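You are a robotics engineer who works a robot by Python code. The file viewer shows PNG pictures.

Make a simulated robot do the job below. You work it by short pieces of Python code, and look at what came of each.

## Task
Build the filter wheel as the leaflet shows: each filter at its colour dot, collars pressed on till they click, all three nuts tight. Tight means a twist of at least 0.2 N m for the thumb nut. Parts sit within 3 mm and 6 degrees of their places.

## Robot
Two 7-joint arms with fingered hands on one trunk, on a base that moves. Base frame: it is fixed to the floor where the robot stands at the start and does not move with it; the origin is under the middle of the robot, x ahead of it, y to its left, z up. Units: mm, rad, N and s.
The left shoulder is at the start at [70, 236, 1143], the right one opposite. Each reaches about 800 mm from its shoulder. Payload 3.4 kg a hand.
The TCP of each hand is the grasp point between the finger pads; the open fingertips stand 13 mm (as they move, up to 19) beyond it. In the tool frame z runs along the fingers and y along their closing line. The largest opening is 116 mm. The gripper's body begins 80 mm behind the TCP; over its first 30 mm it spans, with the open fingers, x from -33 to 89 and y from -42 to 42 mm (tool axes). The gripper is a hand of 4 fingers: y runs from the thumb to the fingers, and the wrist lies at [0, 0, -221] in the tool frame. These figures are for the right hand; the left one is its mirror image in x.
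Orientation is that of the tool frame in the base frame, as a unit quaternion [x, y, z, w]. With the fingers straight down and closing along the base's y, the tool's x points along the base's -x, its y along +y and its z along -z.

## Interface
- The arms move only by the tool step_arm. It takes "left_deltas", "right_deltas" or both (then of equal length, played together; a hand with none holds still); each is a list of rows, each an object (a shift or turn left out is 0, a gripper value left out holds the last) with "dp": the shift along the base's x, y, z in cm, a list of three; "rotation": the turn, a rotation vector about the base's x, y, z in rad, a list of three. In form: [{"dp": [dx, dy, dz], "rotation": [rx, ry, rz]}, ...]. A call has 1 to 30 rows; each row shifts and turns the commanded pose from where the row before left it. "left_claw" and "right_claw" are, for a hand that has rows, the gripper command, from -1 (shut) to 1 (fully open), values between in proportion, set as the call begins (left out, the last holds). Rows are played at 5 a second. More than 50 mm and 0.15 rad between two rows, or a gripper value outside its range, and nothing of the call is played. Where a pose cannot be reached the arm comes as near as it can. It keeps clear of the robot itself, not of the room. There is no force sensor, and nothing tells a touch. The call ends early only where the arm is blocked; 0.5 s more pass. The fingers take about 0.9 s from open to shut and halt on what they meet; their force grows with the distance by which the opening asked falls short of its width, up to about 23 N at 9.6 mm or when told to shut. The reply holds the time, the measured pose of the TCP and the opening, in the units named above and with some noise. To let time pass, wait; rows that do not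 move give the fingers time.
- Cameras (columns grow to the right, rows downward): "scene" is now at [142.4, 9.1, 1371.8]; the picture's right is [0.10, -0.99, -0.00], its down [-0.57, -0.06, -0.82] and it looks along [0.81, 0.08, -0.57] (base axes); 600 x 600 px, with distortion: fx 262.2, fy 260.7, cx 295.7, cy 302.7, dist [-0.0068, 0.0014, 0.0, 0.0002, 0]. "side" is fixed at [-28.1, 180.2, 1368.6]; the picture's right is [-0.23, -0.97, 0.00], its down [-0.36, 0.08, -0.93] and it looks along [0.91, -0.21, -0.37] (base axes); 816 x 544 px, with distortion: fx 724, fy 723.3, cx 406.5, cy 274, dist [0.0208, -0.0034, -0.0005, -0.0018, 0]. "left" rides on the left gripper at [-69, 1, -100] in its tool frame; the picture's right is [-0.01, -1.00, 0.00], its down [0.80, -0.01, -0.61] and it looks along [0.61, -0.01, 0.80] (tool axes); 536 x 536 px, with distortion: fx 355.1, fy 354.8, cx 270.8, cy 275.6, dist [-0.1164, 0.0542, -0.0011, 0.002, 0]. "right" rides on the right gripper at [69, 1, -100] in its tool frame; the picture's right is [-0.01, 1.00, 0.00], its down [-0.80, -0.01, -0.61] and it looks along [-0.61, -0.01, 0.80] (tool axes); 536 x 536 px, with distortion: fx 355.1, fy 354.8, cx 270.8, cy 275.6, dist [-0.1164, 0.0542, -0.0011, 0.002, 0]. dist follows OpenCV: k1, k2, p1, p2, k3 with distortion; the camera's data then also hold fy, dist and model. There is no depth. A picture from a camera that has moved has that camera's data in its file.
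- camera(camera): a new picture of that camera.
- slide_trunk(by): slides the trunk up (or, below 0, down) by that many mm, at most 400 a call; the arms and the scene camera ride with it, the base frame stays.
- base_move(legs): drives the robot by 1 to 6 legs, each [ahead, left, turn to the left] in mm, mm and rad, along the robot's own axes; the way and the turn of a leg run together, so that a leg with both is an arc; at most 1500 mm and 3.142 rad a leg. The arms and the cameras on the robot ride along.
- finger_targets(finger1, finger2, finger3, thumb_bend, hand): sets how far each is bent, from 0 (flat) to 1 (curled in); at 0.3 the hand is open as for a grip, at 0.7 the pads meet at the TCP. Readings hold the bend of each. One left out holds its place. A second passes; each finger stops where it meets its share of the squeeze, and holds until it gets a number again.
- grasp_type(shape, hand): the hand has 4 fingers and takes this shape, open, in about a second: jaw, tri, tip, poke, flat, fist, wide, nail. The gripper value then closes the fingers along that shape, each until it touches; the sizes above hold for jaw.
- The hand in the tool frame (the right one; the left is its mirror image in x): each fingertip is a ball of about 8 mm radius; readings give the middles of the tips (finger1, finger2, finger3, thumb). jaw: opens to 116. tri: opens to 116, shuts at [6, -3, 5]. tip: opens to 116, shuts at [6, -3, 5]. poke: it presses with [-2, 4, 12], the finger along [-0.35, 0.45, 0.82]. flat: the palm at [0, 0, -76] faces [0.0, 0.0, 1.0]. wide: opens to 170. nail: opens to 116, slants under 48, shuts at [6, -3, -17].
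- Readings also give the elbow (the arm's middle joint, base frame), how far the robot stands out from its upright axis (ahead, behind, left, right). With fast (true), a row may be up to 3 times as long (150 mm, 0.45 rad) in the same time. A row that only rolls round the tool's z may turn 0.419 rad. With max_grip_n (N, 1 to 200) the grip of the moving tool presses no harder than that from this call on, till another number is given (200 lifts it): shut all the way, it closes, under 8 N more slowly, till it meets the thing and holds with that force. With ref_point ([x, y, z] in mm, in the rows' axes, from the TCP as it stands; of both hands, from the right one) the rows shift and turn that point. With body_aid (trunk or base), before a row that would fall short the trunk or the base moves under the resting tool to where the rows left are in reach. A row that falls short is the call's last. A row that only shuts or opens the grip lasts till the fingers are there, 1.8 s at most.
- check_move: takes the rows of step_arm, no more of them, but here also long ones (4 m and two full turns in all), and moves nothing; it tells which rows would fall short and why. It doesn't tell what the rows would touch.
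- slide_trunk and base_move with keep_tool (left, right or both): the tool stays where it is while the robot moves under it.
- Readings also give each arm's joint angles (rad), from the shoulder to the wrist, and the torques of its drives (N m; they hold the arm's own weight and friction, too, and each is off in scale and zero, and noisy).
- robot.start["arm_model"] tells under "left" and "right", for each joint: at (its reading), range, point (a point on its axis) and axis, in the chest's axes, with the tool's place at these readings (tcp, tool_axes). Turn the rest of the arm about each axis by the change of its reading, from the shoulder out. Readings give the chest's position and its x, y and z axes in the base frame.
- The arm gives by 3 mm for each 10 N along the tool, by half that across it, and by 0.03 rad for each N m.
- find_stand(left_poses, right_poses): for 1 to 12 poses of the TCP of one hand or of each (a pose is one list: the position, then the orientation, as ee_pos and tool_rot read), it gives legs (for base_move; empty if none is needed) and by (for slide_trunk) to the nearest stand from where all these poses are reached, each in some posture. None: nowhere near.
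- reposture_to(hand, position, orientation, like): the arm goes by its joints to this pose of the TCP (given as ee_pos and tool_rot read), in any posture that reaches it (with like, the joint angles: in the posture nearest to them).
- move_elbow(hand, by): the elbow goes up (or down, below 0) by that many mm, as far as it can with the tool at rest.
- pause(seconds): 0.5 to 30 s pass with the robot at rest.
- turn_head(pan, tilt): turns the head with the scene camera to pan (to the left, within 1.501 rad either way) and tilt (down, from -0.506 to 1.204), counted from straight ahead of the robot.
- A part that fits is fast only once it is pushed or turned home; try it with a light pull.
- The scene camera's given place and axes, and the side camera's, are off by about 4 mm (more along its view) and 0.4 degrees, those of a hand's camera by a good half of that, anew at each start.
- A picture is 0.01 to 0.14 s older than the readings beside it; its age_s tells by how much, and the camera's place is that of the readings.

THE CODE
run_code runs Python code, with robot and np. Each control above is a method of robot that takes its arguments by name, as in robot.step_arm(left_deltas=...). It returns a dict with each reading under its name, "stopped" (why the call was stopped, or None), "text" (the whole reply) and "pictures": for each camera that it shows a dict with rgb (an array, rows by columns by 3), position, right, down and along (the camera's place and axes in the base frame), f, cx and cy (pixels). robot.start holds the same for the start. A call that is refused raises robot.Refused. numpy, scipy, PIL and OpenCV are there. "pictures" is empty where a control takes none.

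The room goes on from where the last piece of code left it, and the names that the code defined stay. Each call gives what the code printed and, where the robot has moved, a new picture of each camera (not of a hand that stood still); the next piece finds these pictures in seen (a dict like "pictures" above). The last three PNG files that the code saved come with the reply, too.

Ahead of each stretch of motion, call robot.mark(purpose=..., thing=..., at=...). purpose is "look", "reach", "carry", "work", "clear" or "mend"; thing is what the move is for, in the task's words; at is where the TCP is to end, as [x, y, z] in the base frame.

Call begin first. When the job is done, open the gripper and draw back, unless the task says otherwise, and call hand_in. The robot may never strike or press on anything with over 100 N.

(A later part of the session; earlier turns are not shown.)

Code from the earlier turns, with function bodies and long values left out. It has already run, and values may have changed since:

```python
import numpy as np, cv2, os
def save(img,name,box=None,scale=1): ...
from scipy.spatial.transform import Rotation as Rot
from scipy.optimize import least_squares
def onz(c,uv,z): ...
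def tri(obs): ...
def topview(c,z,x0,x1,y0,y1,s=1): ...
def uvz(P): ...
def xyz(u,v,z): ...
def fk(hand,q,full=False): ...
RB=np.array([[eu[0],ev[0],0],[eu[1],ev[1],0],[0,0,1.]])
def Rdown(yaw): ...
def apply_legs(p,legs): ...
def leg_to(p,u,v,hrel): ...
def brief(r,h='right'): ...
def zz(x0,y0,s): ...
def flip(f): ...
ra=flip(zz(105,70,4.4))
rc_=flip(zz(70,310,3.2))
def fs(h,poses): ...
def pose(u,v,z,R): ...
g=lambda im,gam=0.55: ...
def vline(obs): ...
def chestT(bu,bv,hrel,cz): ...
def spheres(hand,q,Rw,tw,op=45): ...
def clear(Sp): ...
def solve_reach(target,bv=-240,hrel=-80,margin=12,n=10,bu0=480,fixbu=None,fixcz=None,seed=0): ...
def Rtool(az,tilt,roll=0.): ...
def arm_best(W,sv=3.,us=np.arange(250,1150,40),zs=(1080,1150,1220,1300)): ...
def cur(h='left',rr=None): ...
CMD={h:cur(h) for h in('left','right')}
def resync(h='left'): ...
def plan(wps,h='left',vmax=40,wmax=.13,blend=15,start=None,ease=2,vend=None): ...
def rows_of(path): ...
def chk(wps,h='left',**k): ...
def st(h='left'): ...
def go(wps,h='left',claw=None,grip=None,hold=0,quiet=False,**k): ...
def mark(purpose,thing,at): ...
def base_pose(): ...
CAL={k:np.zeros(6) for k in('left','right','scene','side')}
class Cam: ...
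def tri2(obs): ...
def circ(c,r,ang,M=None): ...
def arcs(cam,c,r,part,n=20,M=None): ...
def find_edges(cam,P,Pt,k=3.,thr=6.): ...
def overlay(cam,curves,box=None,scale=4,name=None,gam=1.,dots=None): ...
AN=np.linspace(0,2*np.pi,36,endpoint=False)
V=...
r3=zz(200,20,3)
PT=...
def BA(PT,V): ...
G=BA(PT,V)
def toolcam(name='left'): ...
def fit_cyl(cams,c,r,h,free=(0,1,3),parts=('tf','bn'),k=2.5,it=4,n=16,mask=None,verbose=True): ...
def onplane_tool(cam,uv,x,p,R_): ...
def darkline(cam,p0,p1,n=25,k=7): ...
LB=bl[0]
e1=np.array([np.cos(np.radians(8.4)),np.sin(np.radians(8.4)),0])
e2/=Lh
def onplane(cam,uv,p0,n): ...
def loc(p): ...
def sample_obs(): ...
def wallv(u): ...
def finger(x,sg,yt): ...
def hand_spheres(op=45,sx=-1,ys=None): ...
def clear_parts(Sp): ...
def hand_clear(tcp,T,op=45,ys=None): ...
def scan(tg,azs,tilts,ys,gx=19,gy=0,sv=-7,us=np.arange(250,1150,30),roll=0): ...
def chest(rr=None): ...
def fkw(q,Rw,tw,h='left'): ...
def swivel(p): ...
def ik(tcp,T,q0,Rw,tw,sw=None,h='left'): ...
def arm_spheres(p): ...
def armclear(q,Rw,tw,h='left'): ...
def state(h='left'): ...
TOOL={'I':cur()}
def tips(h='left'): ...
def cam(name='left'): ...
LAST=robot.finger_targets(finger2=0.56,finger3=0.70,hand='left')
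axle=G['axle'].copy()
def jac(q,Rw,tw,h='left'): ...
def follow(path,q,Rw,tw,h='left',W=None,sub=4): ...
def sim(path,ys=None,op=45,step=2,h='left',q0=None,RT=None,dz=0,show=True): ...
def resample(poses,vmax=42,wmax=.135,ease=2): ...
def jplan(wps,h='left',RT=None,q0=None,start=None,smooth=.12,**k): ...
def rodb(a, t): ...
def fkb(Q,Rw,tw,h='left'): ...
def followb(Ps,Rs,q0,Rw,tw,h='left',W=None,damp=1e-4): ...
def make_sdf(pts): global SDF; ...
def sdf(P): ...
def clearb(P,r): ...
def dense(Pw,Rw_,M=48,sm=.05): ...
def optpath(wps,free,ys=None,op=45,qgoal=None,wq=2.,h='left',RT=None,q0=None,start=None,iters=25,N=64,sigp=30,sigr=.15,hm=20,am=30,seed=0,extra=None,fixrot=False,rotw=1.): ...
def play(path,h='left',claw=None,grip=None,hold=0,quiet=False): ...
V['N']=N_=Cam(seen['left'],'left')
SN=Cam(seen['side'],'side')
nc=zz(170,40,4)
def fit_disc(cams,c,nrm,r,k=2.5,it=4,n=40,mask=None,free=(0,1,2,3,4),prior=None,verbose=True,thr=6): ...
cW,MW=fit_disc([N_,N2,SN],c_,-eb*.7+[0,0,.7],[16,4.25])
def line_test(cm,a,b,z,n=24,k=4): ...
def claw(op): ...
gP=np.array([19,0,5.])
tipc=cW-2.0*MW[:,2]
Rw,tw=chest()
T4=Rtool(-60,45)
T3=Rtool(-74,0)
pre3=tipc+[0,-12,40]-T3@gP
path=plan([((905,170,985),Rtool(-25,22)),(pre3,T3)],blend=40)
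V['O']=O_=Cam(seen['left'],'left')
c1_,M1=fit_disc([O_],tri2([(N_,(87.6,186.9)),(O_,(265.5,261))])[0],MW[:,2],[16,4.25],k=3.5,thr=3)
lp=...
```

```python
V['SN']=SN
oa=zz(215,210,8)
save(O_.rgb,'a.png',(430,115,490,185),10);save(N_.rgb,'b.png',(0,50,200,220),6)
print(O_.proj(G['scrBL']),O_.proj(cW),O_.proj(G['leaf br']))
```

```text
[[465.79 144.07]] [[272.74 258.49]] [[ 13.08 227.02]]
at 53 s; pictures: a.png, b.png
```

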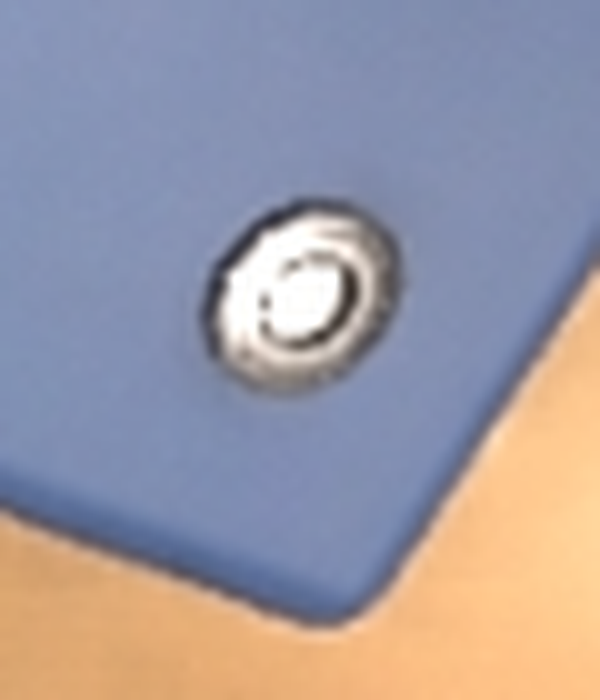

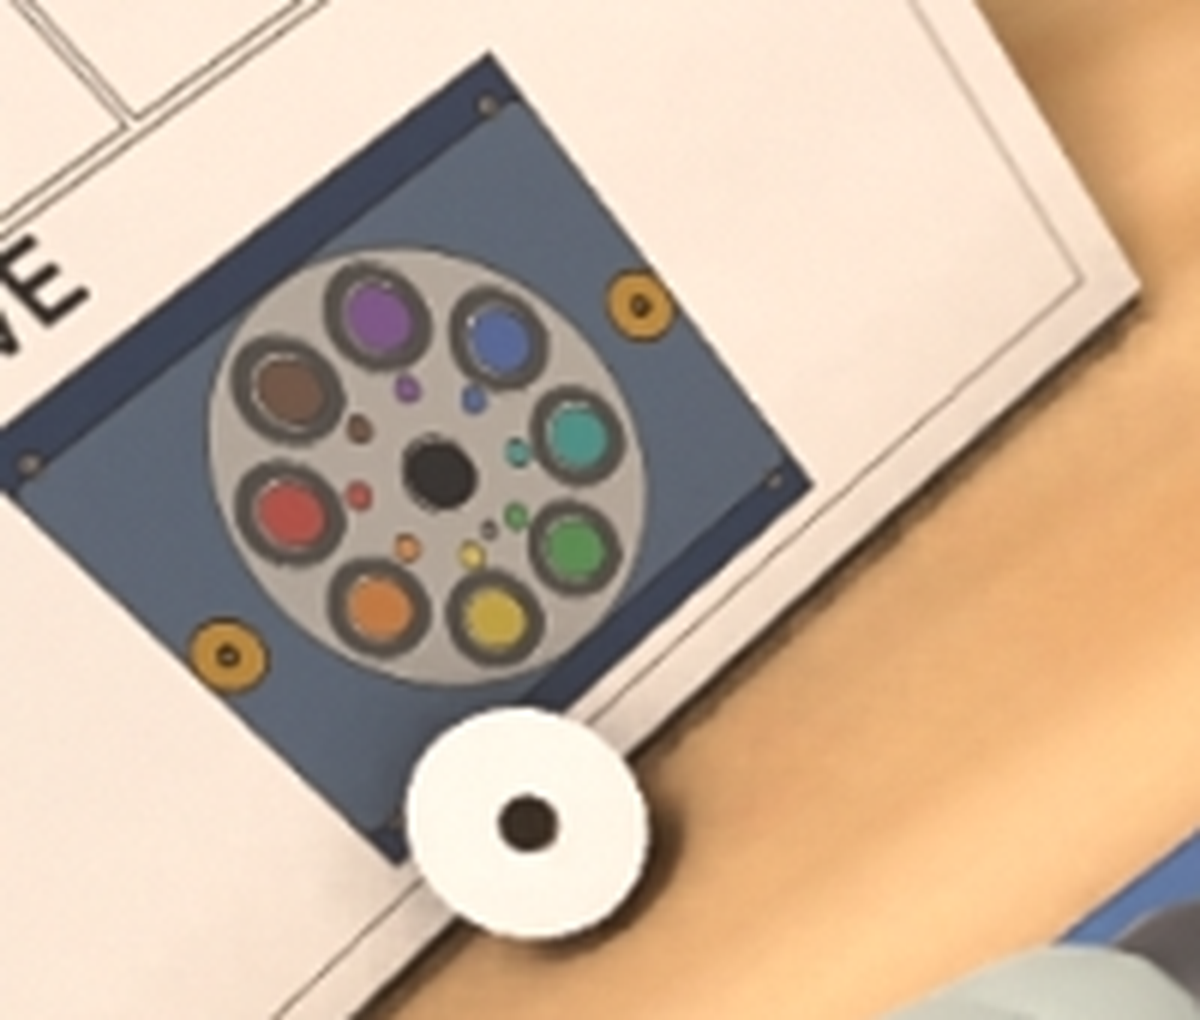

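```python
ob=lambda x,y:tuple(535-np.array(zz(220,90,5.5)(x,y)));nb_=zz(0,50,6)
PT['scrBL']['O']=zz(430,115,10)(305,299)
PT['wash2']={'N':nb_(528,823),'O':oa(410,398),'SN':(504.6,288.3)}
for k,(a,b) in {'pnut':((228,655),(189,550)),'pcorn':((397,866),(117,905)),'pscr':((30,464),(213,194)),'ppur':((379,317),(752,387)),'pred':((291,515),(419,485)),'pora':((379,608),(400,658)),'ppin':((489,530),(611,701))}.items(): PT[k]={'N':nb_(*a),'O':ob(*b)}
PT['pnut']['D']=ra(958,832);PT['ppur']['D']=ra(1093,764);PT['pred']['D']=ra(1015,802);PT['pora']['D']=ra(1012,845);PT['pcorn']['D']=ra(948,928)
PT['leaf br']['N']=nb_(1141,292)
from scipy.sparse import lil_matrix
def BA(PT,V,verbose=True,sp=.35,sr=1.2):
    names=[k for k in PT if len(PT[k])>1];cams=list(CAL);views=sorted({v for k in names for v in PT[k]});nv=len(views);o0=24+6*nv
    X0=np.concatenate([G[k] if k in G else tri2([(V[v],uv) for v,uv in PT[k].items()])[0] for k in names])
    sig={'left':(2.4,4.2),'right':(2.4,4.2),'scene':(4.5,7),'side':(4.5,7)};w=.35
    byv={v:([j for j,k in enumerate(names) if v in PT[k]],np.array([PT[k][v] for k in names if v in PT[k]],float)) for v in views}
    def res(x,split=False):
        out=[];X=x[o0:].reshape(-1,3);rr={}
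        for i,c in enumerate(cams): out+=[x[6*i:6*i+3]/sig[c][0]*w,x[6*i+3:6*i+6]/sig[c][1]*w]
        for n_,v in enumerate(views):
            i=cams.index(V[v].name);d=x[24+6*n_:30+6*n_];f=.01 if V[v].name=='side' else (2. if V[v].name=='scene' else 1.)
            out+=[d[:3]/(sp*f)*w,d[3:]/(sr*f)*w];e=V[v].proj(X[byv[v][0]],x[6*i:6*i+6]+d)-byv[v][1];rr[v]=e
            out.append((e/np.sqrt(1+(e/1.)**2)**.5).ravel())
        # fingertips: lateral symmetry
        k=x[:6];Rn=np.array([[-.0093,.794,.6079],[-1,-.0074,-.0057],[0,-.608,.794]]);Rn=Rn@Rot.from_rotvec(k[3:]/1000).as_matrix();pc=np.array([-69,1,-100.])+Rn@k[:3]
        for P_,col in (((-19,0,5),272.3),((19,0,5),271.4)):
            Q=(np.array(P_)-pc)@Rn;out.append([(270.8+355.1*Q[0]/Q[2]-col)*.35])
        return rr if split else np.concatenate(out)
    s=least_squares(res,np.r_[np.concatenate([CAL[c] for c in cams]),np.zeros(6*nv),X0],max_nfev=25)
    cov=np.linalg.inv(s.jac.T@s.jac)*w*w
    for i,c in enumerate(cams): CAL[c]=s.x[6*i:6*i+6];print(c,CAL[c],'+-',np.sqrt(np.diag(cov)[6*i:6*i+6]).round(1))
    rr=res(s.x,True);out={}
    for n_,v in enumerate(views):
        if V[v].name=='left' and verbose: print(v,s.x[24+6*n_:30+6*n_].round(1),'rms',rr[v].std().round(2),end=' | ')
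    print()
    for j,k in enumerate(names):
        out[k]=s.x[o0+3*j:o0+3*j+3]
        if verbose: print(k,out[k].round(1),{v:rr[v][byv[v][0].index(j)].round(1).tolist() for v in PT[k] if np.abs(rr[v][byv[v][0].index(j)]).max()>.9} or '',end='; ')
    print();return out
G.update(BA(PT,V))
print([((G[k]-LB)@np.cross(e1,e2)).round(1) for k in('pnut','pcorn','pscr','ppur','pred','pora','ppin')])
```

```text
left [ 0.26  0.23 -0.11  0.61 -0.94 -2.37] +- [0.3 0.4 0.6 1.3 1.1 1.1]
right [-0.89 -0.31 -0.25 -0.73  2.03  3.98] +- [1.  1.  0.8 1.8 1.9 1.5]
scene [1.2  1.01 3.04 8.62 9.4  5.37] +- [1.4 1.6 1.1 2.3 2.  1.9]
side [ 0.18 -2.02 -2.33 -2.41 -1.51  1.58] +- [1.4 1.7 1.5 1.5 1.1 1.5]
E [-0.1 -0.1 -0.1  0.4  0.3  0.8] rms 0.31 | F [ 0.   0.2 -0.  -0.2 -0.9 -0.6] rms 0.3 | G [-0.  -0.2  0.1  0.8 -0.3  0.2] rms 0.28 | I [-0.2 -0.2 -0.1  0.6 -0.4  0.4] rms 0.21 | J [ 0.1  0.3  0.2 -0.6  0.  -0.5] rms 0.11 | M [ 0.1  0.   0.  -0.2  0.4 -0.2] rms 0.23 | N [ 0.  -0.   0.2 -0.5  0.4  0.1] rms 0.19 | O [ 0.3  0.1 -0.3 -0.2  0.8 -0.4] rms 0.08 | 
teal [1038.8  537.   863.4] ; green [919.2 535.6 865. ] ; brass2 [873.3 539.6 865.3] ; washer [789.6 537.1 857. ] ; purple [733.2 545.8 862.5] ; brown [669.6 542.1 863.3] ; yellow [602.5 537.4 862.8] ; brass3 [561.7 396.  862.8] ; foot [587.7 433.4 852.6] ; leaf tl [ 594.4  391.9 1114. ] ; orange [707.4 134.2 862.5] ; brass [644.4 135.5 863.4] ; red [1073.4  262.2  862.3] ; blue [1136.7  267.4  862.9] ; postL [835.3 119.2 947.3] ; postR [1045.3  115.   948.6] {'R3': [0.2, -1.5]}; axle [940.1 116.9 917. ] ; scrFL [833.3  36.6 862.3] ; scrBL [836.4 200.9 861.6] ; scrFR [1043.6   33.1  862.3] ; scrBR [1046.9  197.5  861.5] ; toothY [525.1  65.5 919.7] ; toothP [525.9 121.7 905.9] ; gusR [930.9 469.8 844.8] ; footR [1006.8  494.3  849.7] ;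 leaf br [1030.4  303.5  853.9] ; collarR [1115.8  205.9  859.5] ; wash2 [898.1 277.3 865.8] ; pnut [882.1 305.7 892.6] ; pcorn [880.1 287.5 863.5] ; pscr [879.9 320.7 918.4] ; ppur [926.3 321.7 908.6] ; pred [900.6 313.3 898.4] ; pora [901.4 306.5 884.1] ; ppin [920.5 307.3 883.6] ; 
[np.float64(-1.6), np.float64(-0.9), np.float64(-1.8), np.float64(-1.7), np.float64(-2.8), np.float64(-4.2), np.float64(-2.7)]
at 53 s; pictures: none, as the robot has not moved
```

```python
for cs_ in ([O_],[O_,N_],[O_,N_,SN]):
    cW,MW=fit_disc(cs_,G['wash2'],[0.05,-.7,.7],[16.05],k=2,thr=3,n=60)
overlay(O_,[circ(cW,16,AN,MW),circ(cW,4.25,AN,MW),circ(cW-6*MW[:,2],4.25,AN,MW),circ(cW-6*MW[:,2],16,AN,MW)],(215,210,315,310),8,'a.png',gam=.7)
nl=np.cross(e1,e2);Lp=np.mean([G[k] for k in('pnut','pcorn','pscr','ppur','pred')],0)
rim=circ(cW-6*MW[:,2],16,AN,MW);print('low',rim[:,2].min(),'to leaflet',((rim-Lp)@nl).min())
```

```text
disc [898.46 277.4  865.39] n [ 0.03 -0.72  0.69] med 0.1 59
 disc [898.15 278.03 864.7 ] n [ 0.01 -0.69  0.73] med 0.27 119
 disc [898.33 277.37 865.52] n [ 0.   -0.72  0.7 ] med 0.17 179
low 849.8772692987678 to leaflet 2.7568587141457583
at 53 s; pictures: a.png
```

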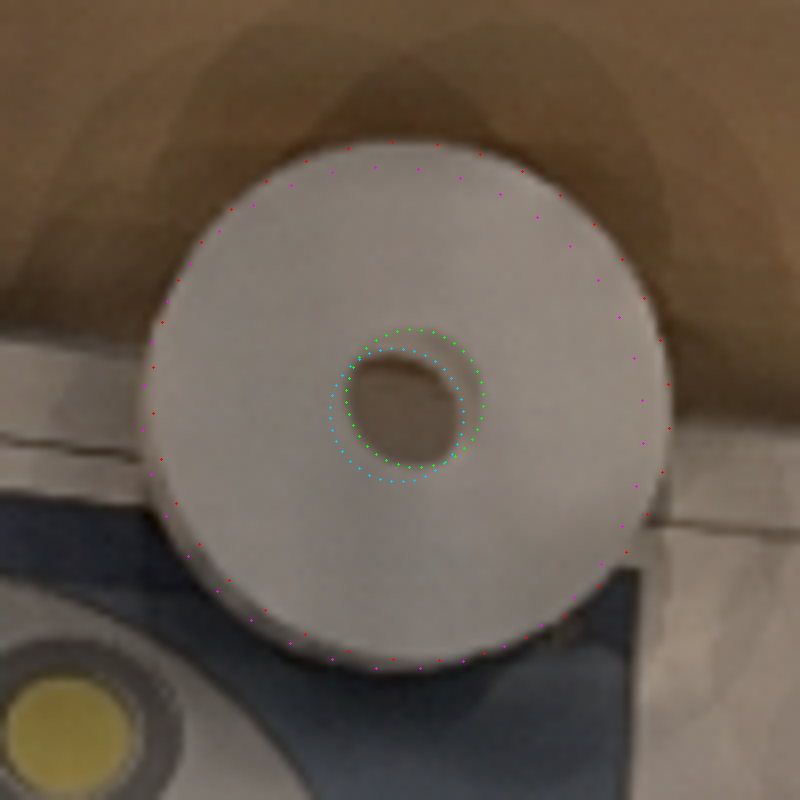

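```python
ZT=849.2
nW=MW[:,2];tipc=cW-2.0*nW
T3=Rtool(-76,6)
for s_ in (1,-1):
    Tt=T3@Rot.from_euler('x',s_*np.radians(10.5)).as_matrix()
    print(s_,Tt[:,1],Tt[:,1]@nW*24)
    if abs(Tt[:,1]@nW)<.1: T3b=Tt
tcp3=tipc-T3b@gP
for t_ in ([19,29,5],[19,-29,5],[-19,29,5],[-19,-29,5],[19,24,5],[19,-24,5]):
    p_=tcp3+T3b@np.array(t_);print(p_.round(1),'leaf',((p_-Lp)@nl).round(1))
path=plan([(tcp3+[0,-8,18],T3b),(tcp3+[0,-1,1],T3b)],vmax=18,blend=8);sim(path,op=42,step=3)
```

```text
1 [ 0.96  0.22 -0.18] -6.781727508750397
-1 [0.95 0.26 0.18] -1.356081308179709
[925.9 286.2 869.4] leaf 10.6
[870.8 271.4 858.9] leaf 11.1
[935.  249.6 873.4] leaf 45.1
[879.9 234.7 862.8] leaf 45.6
[921.1 285.  868.5] leaf 10.7
[875.5 272.7 859.8] leaf 11.1
0 [901. 248. 910.] e 0.0 [ 1.54  0.85 -1.57  1.09 -1.57  1.54 -2.86] sw 90 arm 97 {'obs': 29, 'wall': 287, 'table': 74}
3 [902. 254. 887.] e 0.1 [ 1.46  1.02 -1.54  1.28 -1.56  1.29 -2.88] sw 89 arm 78 {'obs': 15, 'wall': 275, 'table': 41}
5 [902. 260. 872.] e 0.0 [ 1.43  1.01 -1.54  1.25 -1.55  1.26 -2.9 ] sw 89 arm 74 {'obs': 3, 'wall': 269, 'table': 25}
at 53 s; pictures: none, as the robot has not moved
```

```python
T3b=T3@Rot.from_euler('x',-np.radians(11.5)).as_matrix();tcp3=tipc-T3b@gP
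go([(tcp3+[0,-8,18],T3b),(tcp3+[-.7,-1.2,.5],T3b)],vmax=18,blend=8,hold=1)
tp=tips();print(tp.round(1),(tp[1]+tp[2])/2-tipc,((tp[1:3]-cW)@nW).round(1))
```

```text
t=54.3 tcp [902.9 260.5 871. ] err [ 1.8  1.  -0.5] [-3.  2. -1.] open 41.7 q [ 1.42  1.03 -1.53  1.28 -1.56  1.24 -2.89] elb [ 553.  244. 1123.] cz 1146.0
[[935.4 249.8 873.8]
 [928.3 285.7 869.4]
 [872.  271.5 857.7]
 [881.4 234.8 863. ]] [ 1.83 -0.17 -0.6 ] [-3.3 -1.3]
at 54 s; pictures: scene, left, side
```

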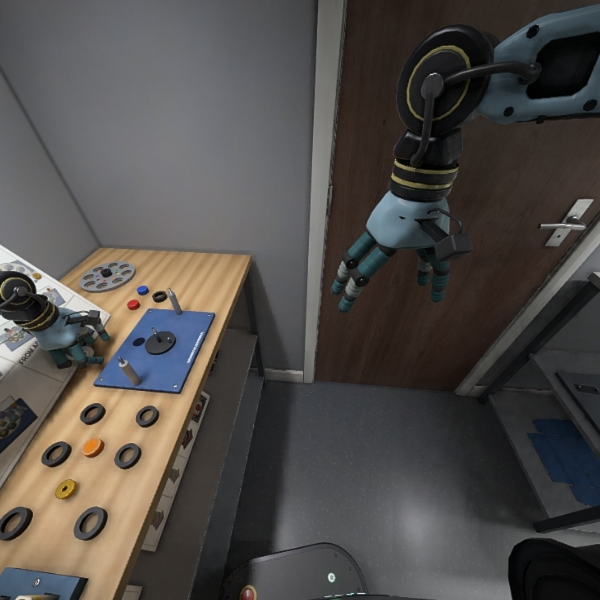

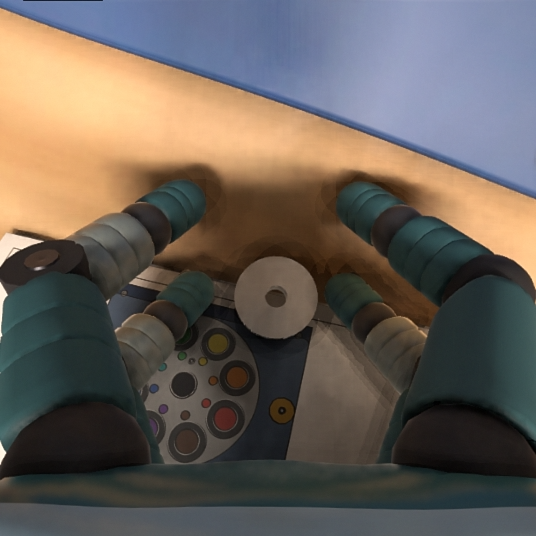

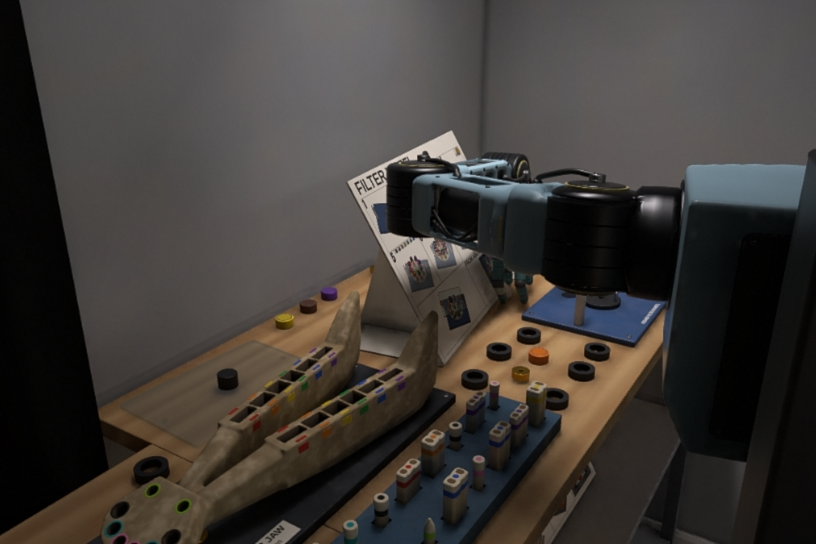

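```python
def grip(op,force=None,h='left',hold=3):
    global LAST
    kw={h+'_deltas':[{'dp':[0,0,0]}]*hold,h+'_claw':float(claw(op))}
    if force is not None: kw['max_grip_n']=force
    LAST=robot.step_arm(**kw);st(h);print(LAST[h+'_fingertips'],LAST[h+'_bend'])
grip(22,8,hold=1)
a_=cam();save(g(a_.rgb,.8),'a.png',(160,160,390,370),4)
```

```text
t=55.8 tcp [901.8 259.2 869.9] err [ 0.7 -0.3 -1.6] [-2. -0. -1.] open 23.6 q [ 1.42  1.03 -1.53  1.28 -1.56  1.24 -2.89] elb [ 551.  245. 1123.] cz 1145.9
[[-18.5, 16.0, 3.1], [19.0, 20.4, 5.0], [18.4, -22.0, 4.4], [-18.3, -17.8, 4.4]] [0.65, 0.61, 0.6, 0.62]
at 56 s; pictures: scene, left, side, a.png
```

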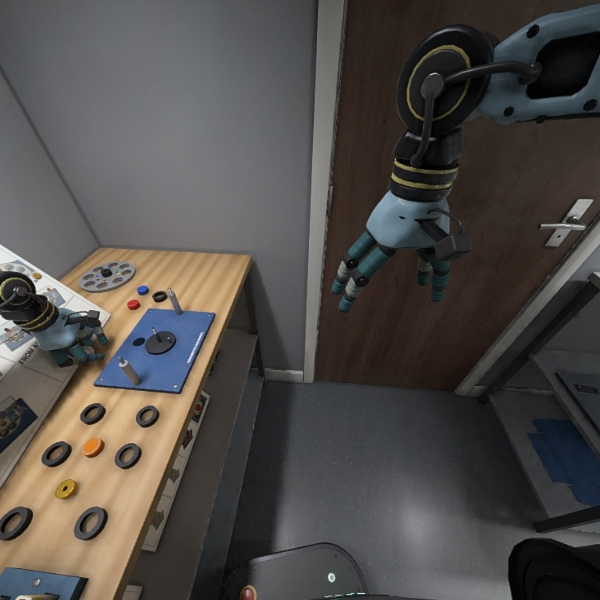

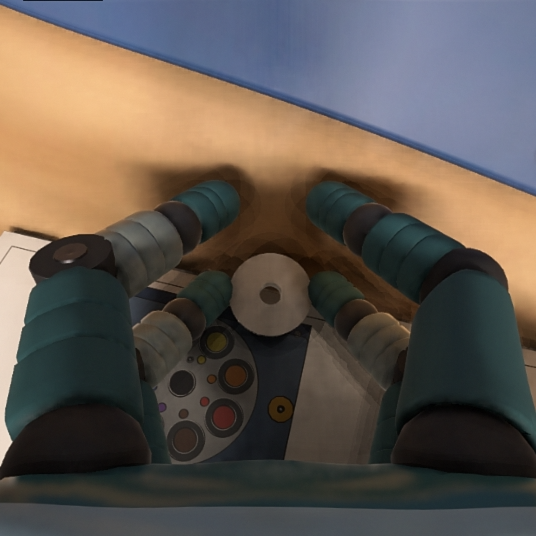

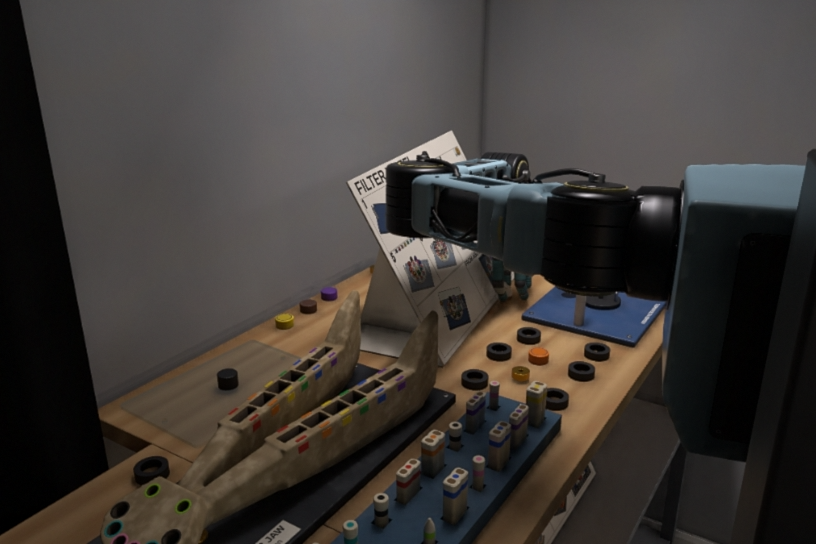

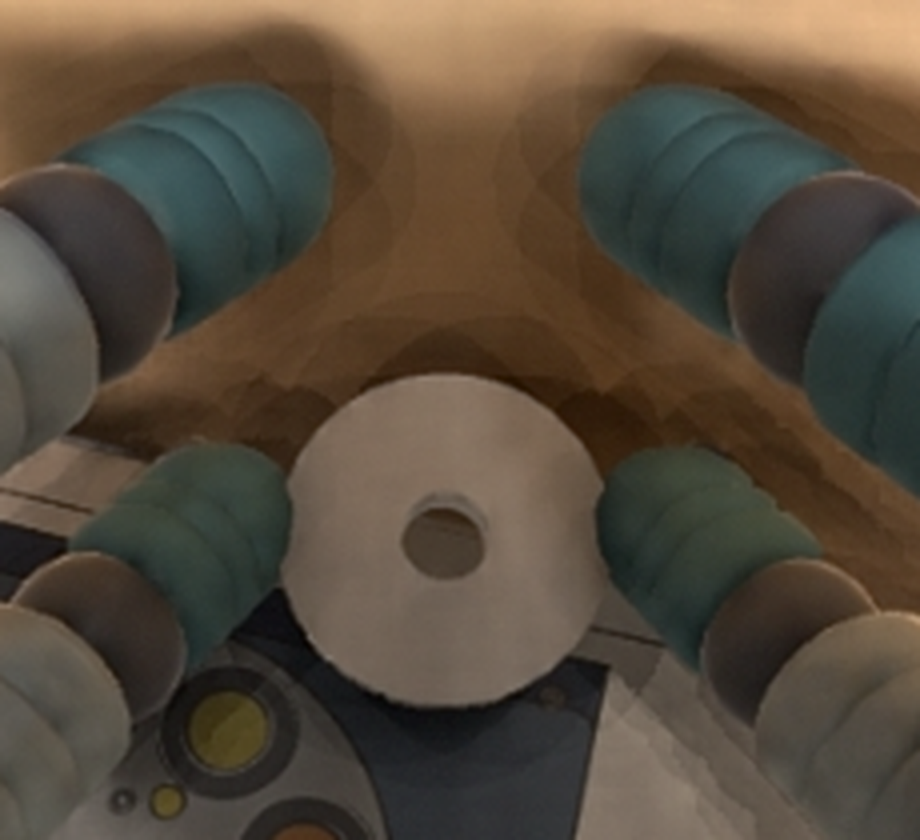

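```python
def inhand(cm,c0,n0,r,pose=None,**k):
    p,R_=pose or cur();c,M=fit_disc([cm],p+R_@np.array(c0,float),R_@np.array(n0,float),r,verbose=False,**k)
    return R_.T@(c-p),R_.T@M[:,2]
p,R_=cur();cw_t,nw_t=inhand(a_,R_.T@(cW-p),R_.T@nW,[16.05],thr=3,k=4);print(cw_t,nw_t,R_.T@(cW-p),R_.T@nW)
def level(n_t,az):
    """tool orientation that makes n_t point up, with the tool's -x/+z side toward az"""
    n_t=np.array(n_t)/np.linalg.norm(n_t);y=np.array([0,1.,0]);y=y-n_t*(y@n_t);y/=np.linalg.norm(y);f=np.cross(y,n_t)
    a=np.radians(az);d=np.array([np.cos(a),np.sin(a),0]);Wm=np.stack([d,np.cross([0,0,1],d),[0,0,1]],1)
    return Wm@np.stack([f,y,n_t],1).T
nw_t=R_.T@nW
T4=level(nw_t,-55);print(T4,Rtool(-55,52))
axle=G['axle'].copy();d4=np.array([np.cos(np.radians(-55)),np.sin(np.radians(-55)),0])
pre4=axle+[0,0,24]-22*d4-T4@cw_t
p0=CMD['left'][0]
path=plan([(p0+[0,-8,14],T3b),(p0+[8,-45,65],Rtool(-70,20)),(pre4,T4)],blend=15,vmax=30,wmax=.1);sim(path,op=24,step=3)
```

```text
[19.83  1.27  1.83] [-0.68 -0.01 -0.73] [18.8   0.49  2.55] [-0.77 -0.05 -0.64]
[[-0.4   0.82  0.42]
 [ 0.51  0.57 -0.65]
 [-0.77 -0.05 -0.64]] [[-0.35  0.82  0.45]
 [ 0.5   0.57 -0.65]
 [-0.79 -0.   -0.62]]
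0 [901. 260. 871.] e 0.0 [ 1.42  1.03 -1.53  1.28 -1.56  1.24 -2.89] sw 89 arm 74 {'obs': 3, 'wall': 270, 'table': 24}
3 [905. 234. 910.] e 0.1 [ 1.48  0.98 -1.48  1.2  -1.43  1.39 -2.88] sw 92 arm 82 {'obs': 42, 'wall': 267, 'table': 64}
6 [914. 198. 940.] e 0.1 [ 1.47  0.93 -1.41  1.1  -1.24  1.47 -2.84] sw 96 arm 85 {'obs': 57, 'wall': 255, 'table': 93}
9 [925. 156. 950.] e 0.1 [ 1.37  1.02 -1.33  1.24 -1.06  1.29 -2.73] sw 97 arm 70 {'obs': 39, 'wall': 261, 'table': 95}
12 [933. 125. 957.] e 0.0 [ 1.27  1.07 -1.29  1.36 -0.93  1.11 -2.68] sw 96 arm 59 {'obs': 27, 'wall': 274, 'table': 96}
at 56 s; pictures: none, as the robot has not moved
```

```python
mark('carry','washer',axle-[0,0,25]-T4@cw_t)
play(path);print(LAST['left_fingertips'])
a_=cam();save(g(a_.rgb,.8),'a.png',(160,130,390,370),5)
```

```text
t=59.9 tcp [934.  125.1 955.6] err [ 0.5 -0.2 -1.8] [-5.  1.  0.] open 22.5 q [ 1.3   1.08 -1.32  1.36 -0.91  1.1  -2.68] elb [ 534.  248. 1108.] cz 1143.3
[[-18.9, 19.3, 5.3], [19.7, 20.4, 5.4], [18.7, -20.3, 5.0], [-18.5, -18.9, 4.5]]
at 60 s; pictures: scene, left, side, a.png
```

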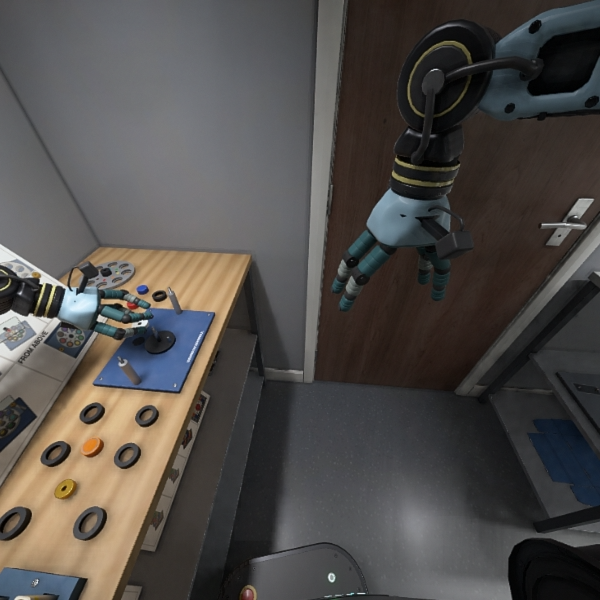

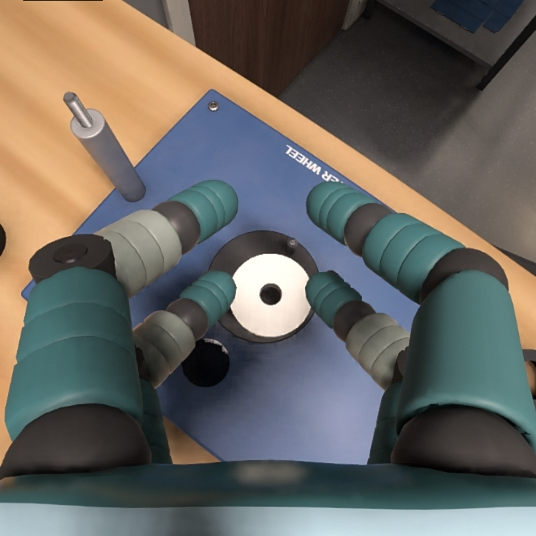

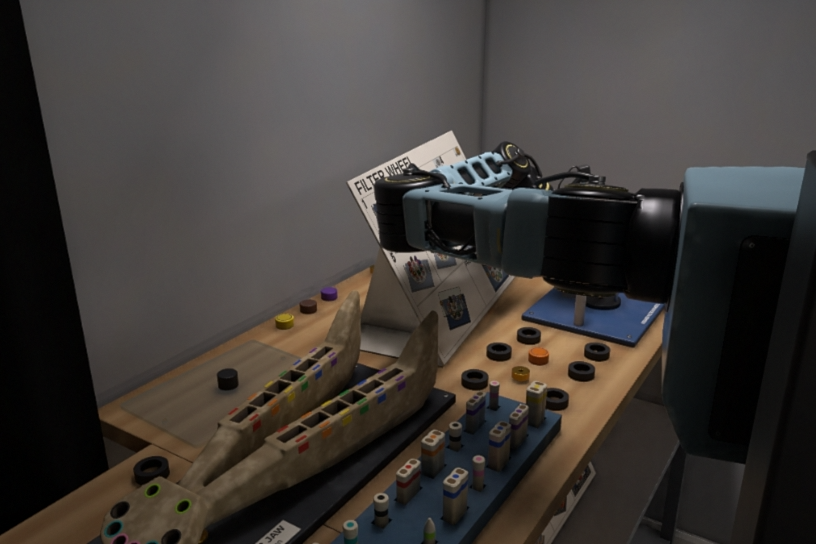

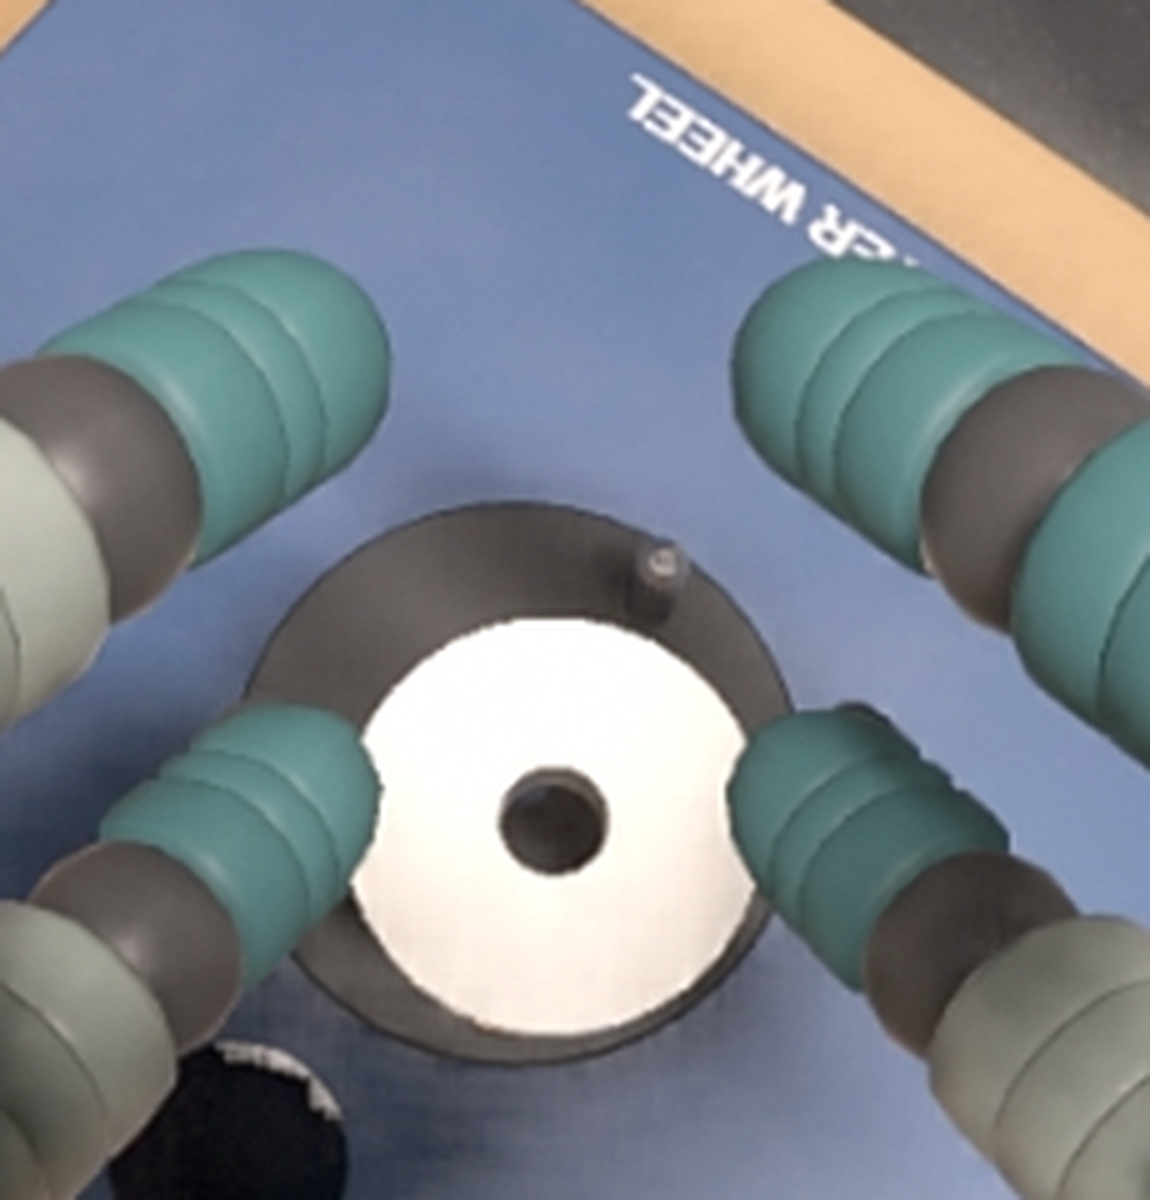

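```python
V['Q']=Q_=a_;TOOL['Q']=cur();qa=zz(160,130,5)
def fmask(h='left',rr=None,grow=3.):
    rr=rr or LAST;p,R_=cur(h,rr);tp=np.array(rr[h+'_fingertips']);Hs=[]
    for t in tp:
        f=np.array(finger(t[0],np.sign(t[1]),abs(t[1])))
        for a,b in zip(f[:-1],f[1:]): Hs+=[a+(b-a)*s for s in np.linspace(0,1,6)]
    Hs=np.array(Hs);Pw=Hs[:,:3]@R_.T+p
    def m(cm,e):
        uv=cm.proj(Pw);rad=Hs[:,3]*355/np.linalg.norm(Pw-cm.pose()[1],axis=1)+grow
        return (np.linalg.norm(e[:,None]-uv[None],axis=2)>rad).all(1)&(e[:,1]<455)
    return m
mQ=fmask()
def fit_circ(cams,c,r,free=(0,1),part='ta',**k): return fit_cyl(cams,c,r,0,free=free,parts=(part,),**k)
x=fit_circ([N_,V['D'],Q_],[940,117,868],35,free=(0,1,2,3),part='tf',k=3,mask=lambda cm,e: mQ(cm,e) if cm is Q_ else np.ones(len(e),bool))
overlay(N_,[circ(x[:3],x[3],AN),np.array([[*G['axle'][:2],z] for z in np.arange(860,920,5.)])],(195,225,305,335),9,'b.png')
p,R_=cur();c,M=fit_disc([Q_],p+R_@cw_t,[0,0,1],[16.05,4.25],mask=mQ,k=4);cw_t2=R_.T@(c-p);print(cw_t2,R_.T@M[:,2])
overlay(Q_,[circ(x[:3],x[3],AN),circ(c,16,AN,M),circ(c,4.25,AN,M),circ(c-[0,0,7],4.25,AN),G['axle'][None]],(195,215,335,355),8,'a.png')
print(tri2([(N_,nc(313,857)),(V['D'],rc_(1038,237))]),tri2([(Q_,qa(662,561)),(V['D'],rc_(1023,338)),(V['R3'],r3(667,732))]))
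```

```text
fit [940.26 118.05 867.15  34.43   0.  ] med 0.29 n 38
 disc [928.24 133.43 940.47] n [0.01 0.03 1.  ] med 0.12 67
[18.1   0.79  1.84] [-0.76 -0.03 -0.65]
(array([941.39, 118.89, 912.29]), [array([-0.1, -0.2]), array([ 0. , -0.1])]) (array([939.04,  92.15, 884.2 ]), [array([-0.1, -0.2]), array([0.1, 0. ]), array([-0.,  0.])])
at 60 s; pictures: b.png, a.png
```

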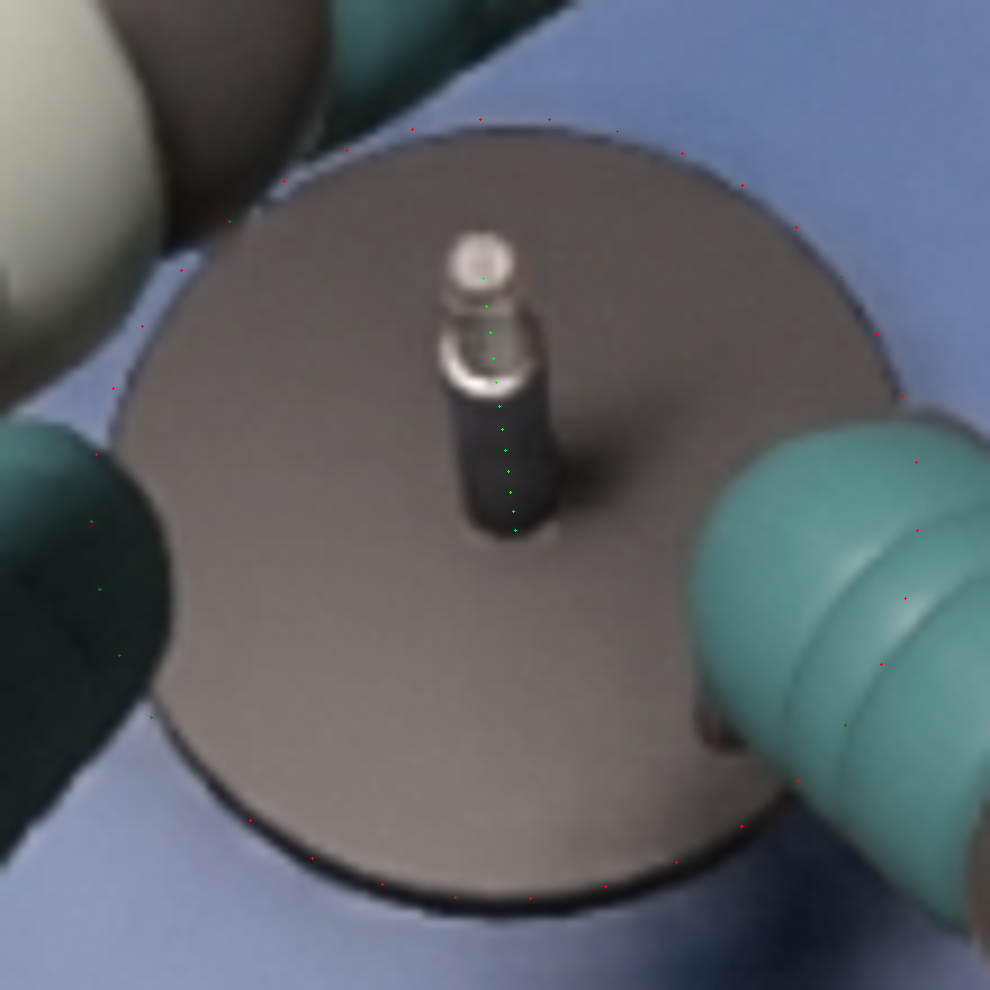

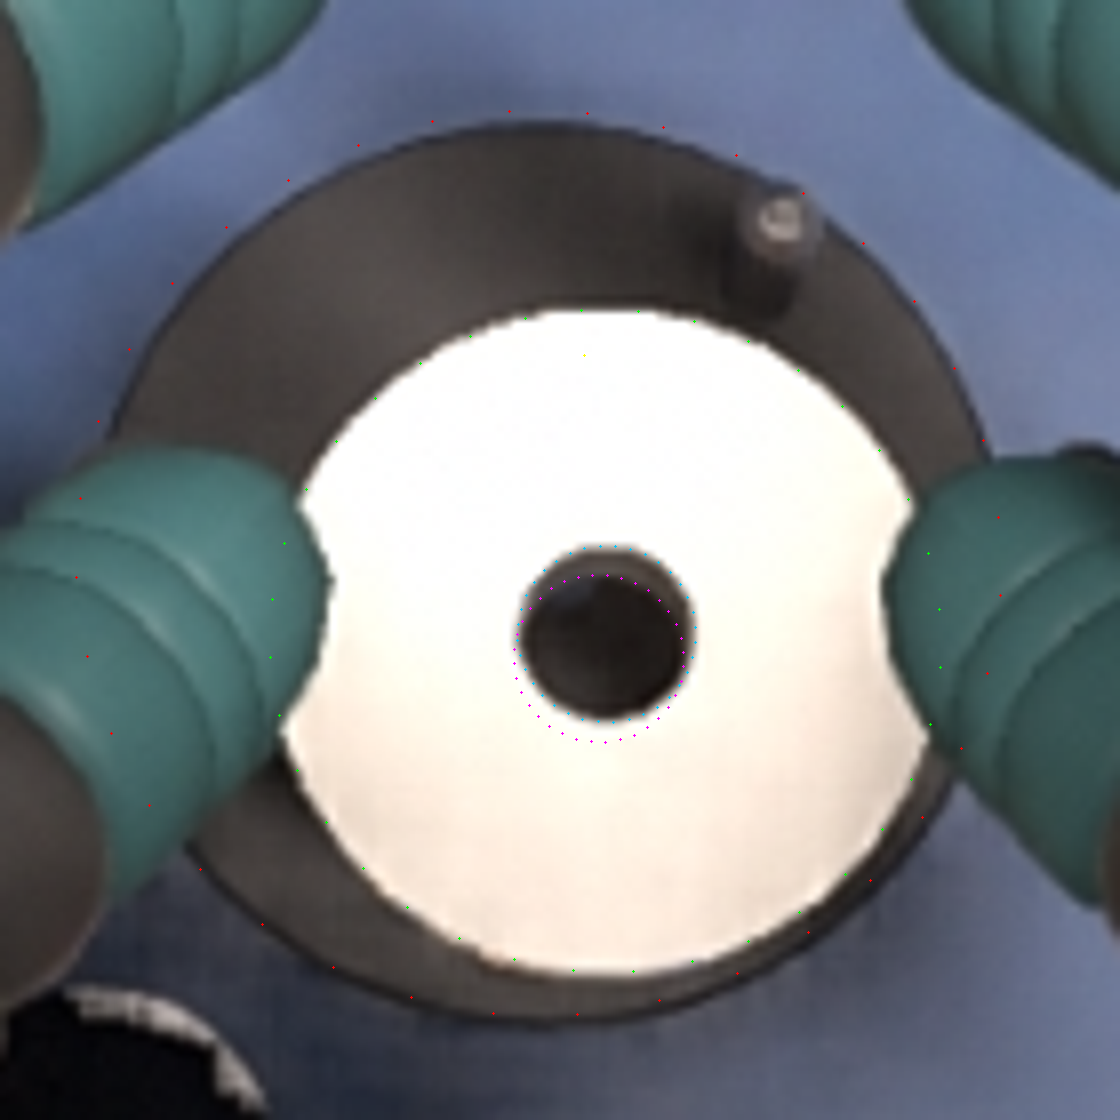

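```python
def ringmask(cm0,c,r,M=None,grow=2):
    poly=cm0.proj(circ(c,r,AN,M)).astype('f4')
    return lambda cm,e: np.array([cv2.pointPolygonTest(poly,(float(a),float(b)),True)<-grow for a,b in e])
wm=ringmask(Q_,c,16,M)
LN={'left_ee_pos':xyz(*TOOL['N'][0]),'left_tool_rot':Rot.from_matrix(RB@TOOL['N'][1]).as_quat(),'left_fingertips':[[-19.4,7.8,4.6],[18.4,30.2,5.7],[18.9,-7.9,4.4],[-18.6,-44.5,5.0]]}
mN=fmask(rr=LN)
mk=lambda cm,e: (mQ(cm,e)&wm(cm,e)) if cm is Q_ else mN(cm,e)
xa=fit_circ([N_,Q_],[940,117,867],34,free=(0,1,2,3),k=2,mask=mk,n=40)
xq=fit_circ([Q_],xa[:3],xa[3],free=(0,1),k=2,mask=mk,n=40);xn=fit_circ([N_],xa[:3],xa[3],free=(0,1),k=2,mask=mk,n=40)
overlay(Q_,[circ(xq[:3],xq[3],AN)],(195,215,335,355),8,'a.png')
for z in (915,917,919): print(z,N_.onz(zz(195,225,9)(482,263),z))
for z in (900,902,904): print(z,N_.onz(zz(195,225,9)(489,352),z))
```

```text
fit [939.58 118.09 867.25  34.07   0.  ] med 0.32 n 99
 fit [939.43 118.08 867.25  34.07   0.  ] med 0.22 n 56
 fit [940.46 117.68 867.25  34.07   0.  ] med 0.2 n 47
915 [940.78 117.74 915.  ]
917 [940.26 117.04 917.  ]
919 [939.75 116.35 919.  ]
900 [940.16 117.42 900.  ]
902 [939.68 116.78 902.  ]
904 [939.2  116.13 904.  ]
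at 60 s; pictures: a.png
```

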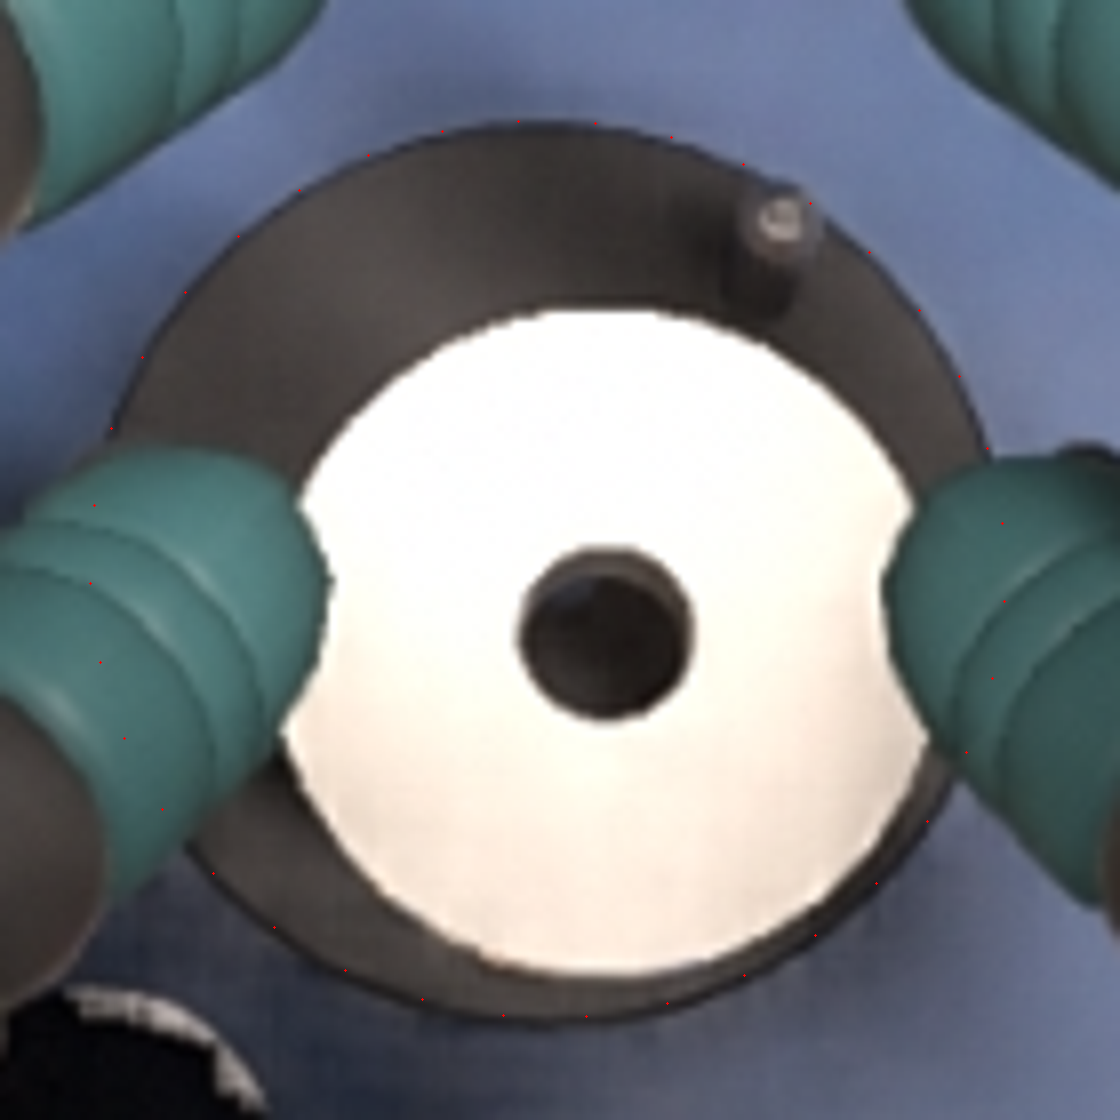

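```python
def rel(d,h='left',**k): return go([(CMD[h][0]+np.array(d,float),CMD[h][1])],h,**k)
AX=np.array([939.6,117.9])
d=np.r_[AX,927]-c
go([(CMD['left'][0]+d*[1,1,.5],T4),(CMD['left'][0]+d,T4)],vmax=12,blend=5,hold=1)
def look_washer(name='a.png',zexp=None):
    global c,M,cw_t2
    a=cam();m=fmask();p,R_=cur();c,M=fit_disc([a],p+R_@cw_t2,[0,0,1],[16.05],mask=m,k=3,n=60);cw_t2=R_.T@(c-p)
    w_=ringmask(a,c,16,M);x=fit_circ([a],[*AX,867.25],34.07,k=2.5,mask=lambda cm,e:m(cm,e)&w_(cm,e),n=40)
    overlay(a,[circ(c,4.25,AN,M),circ([*x[:2],917],2,AN[::3]),circ(x[:3],34.07,AN)],(210,225,330,355),8,name);print('washer-axle',(c[:2]-x[:2]).round(2),'z',c[2].round(1),cw_t2);return a,x
a_,x=look_washer()
```

```text
t=61.5 tcp [946.3 111.3 942.4] err [ 1.5  1.5 -1.5] [-5.  1.  0.] open 22.6 q [ 1.28  1.03 -1.33  1.35 -0.93  1.06 -2.67] elb [ 545.  245. 1103.] cz 1143.3
 disc [940.53 116.32 926.84] n [0.   0.04 1.  ] med 0.1 43
 fit [939.98 116.67 867.25  34.07   0.  ] med 0.26 n 36
washer-axle [ 0.55 -0.35] z 926.8 [16.81 -1.09  4.22]
at 61 s; pictures: scene, left, side, a.png
```

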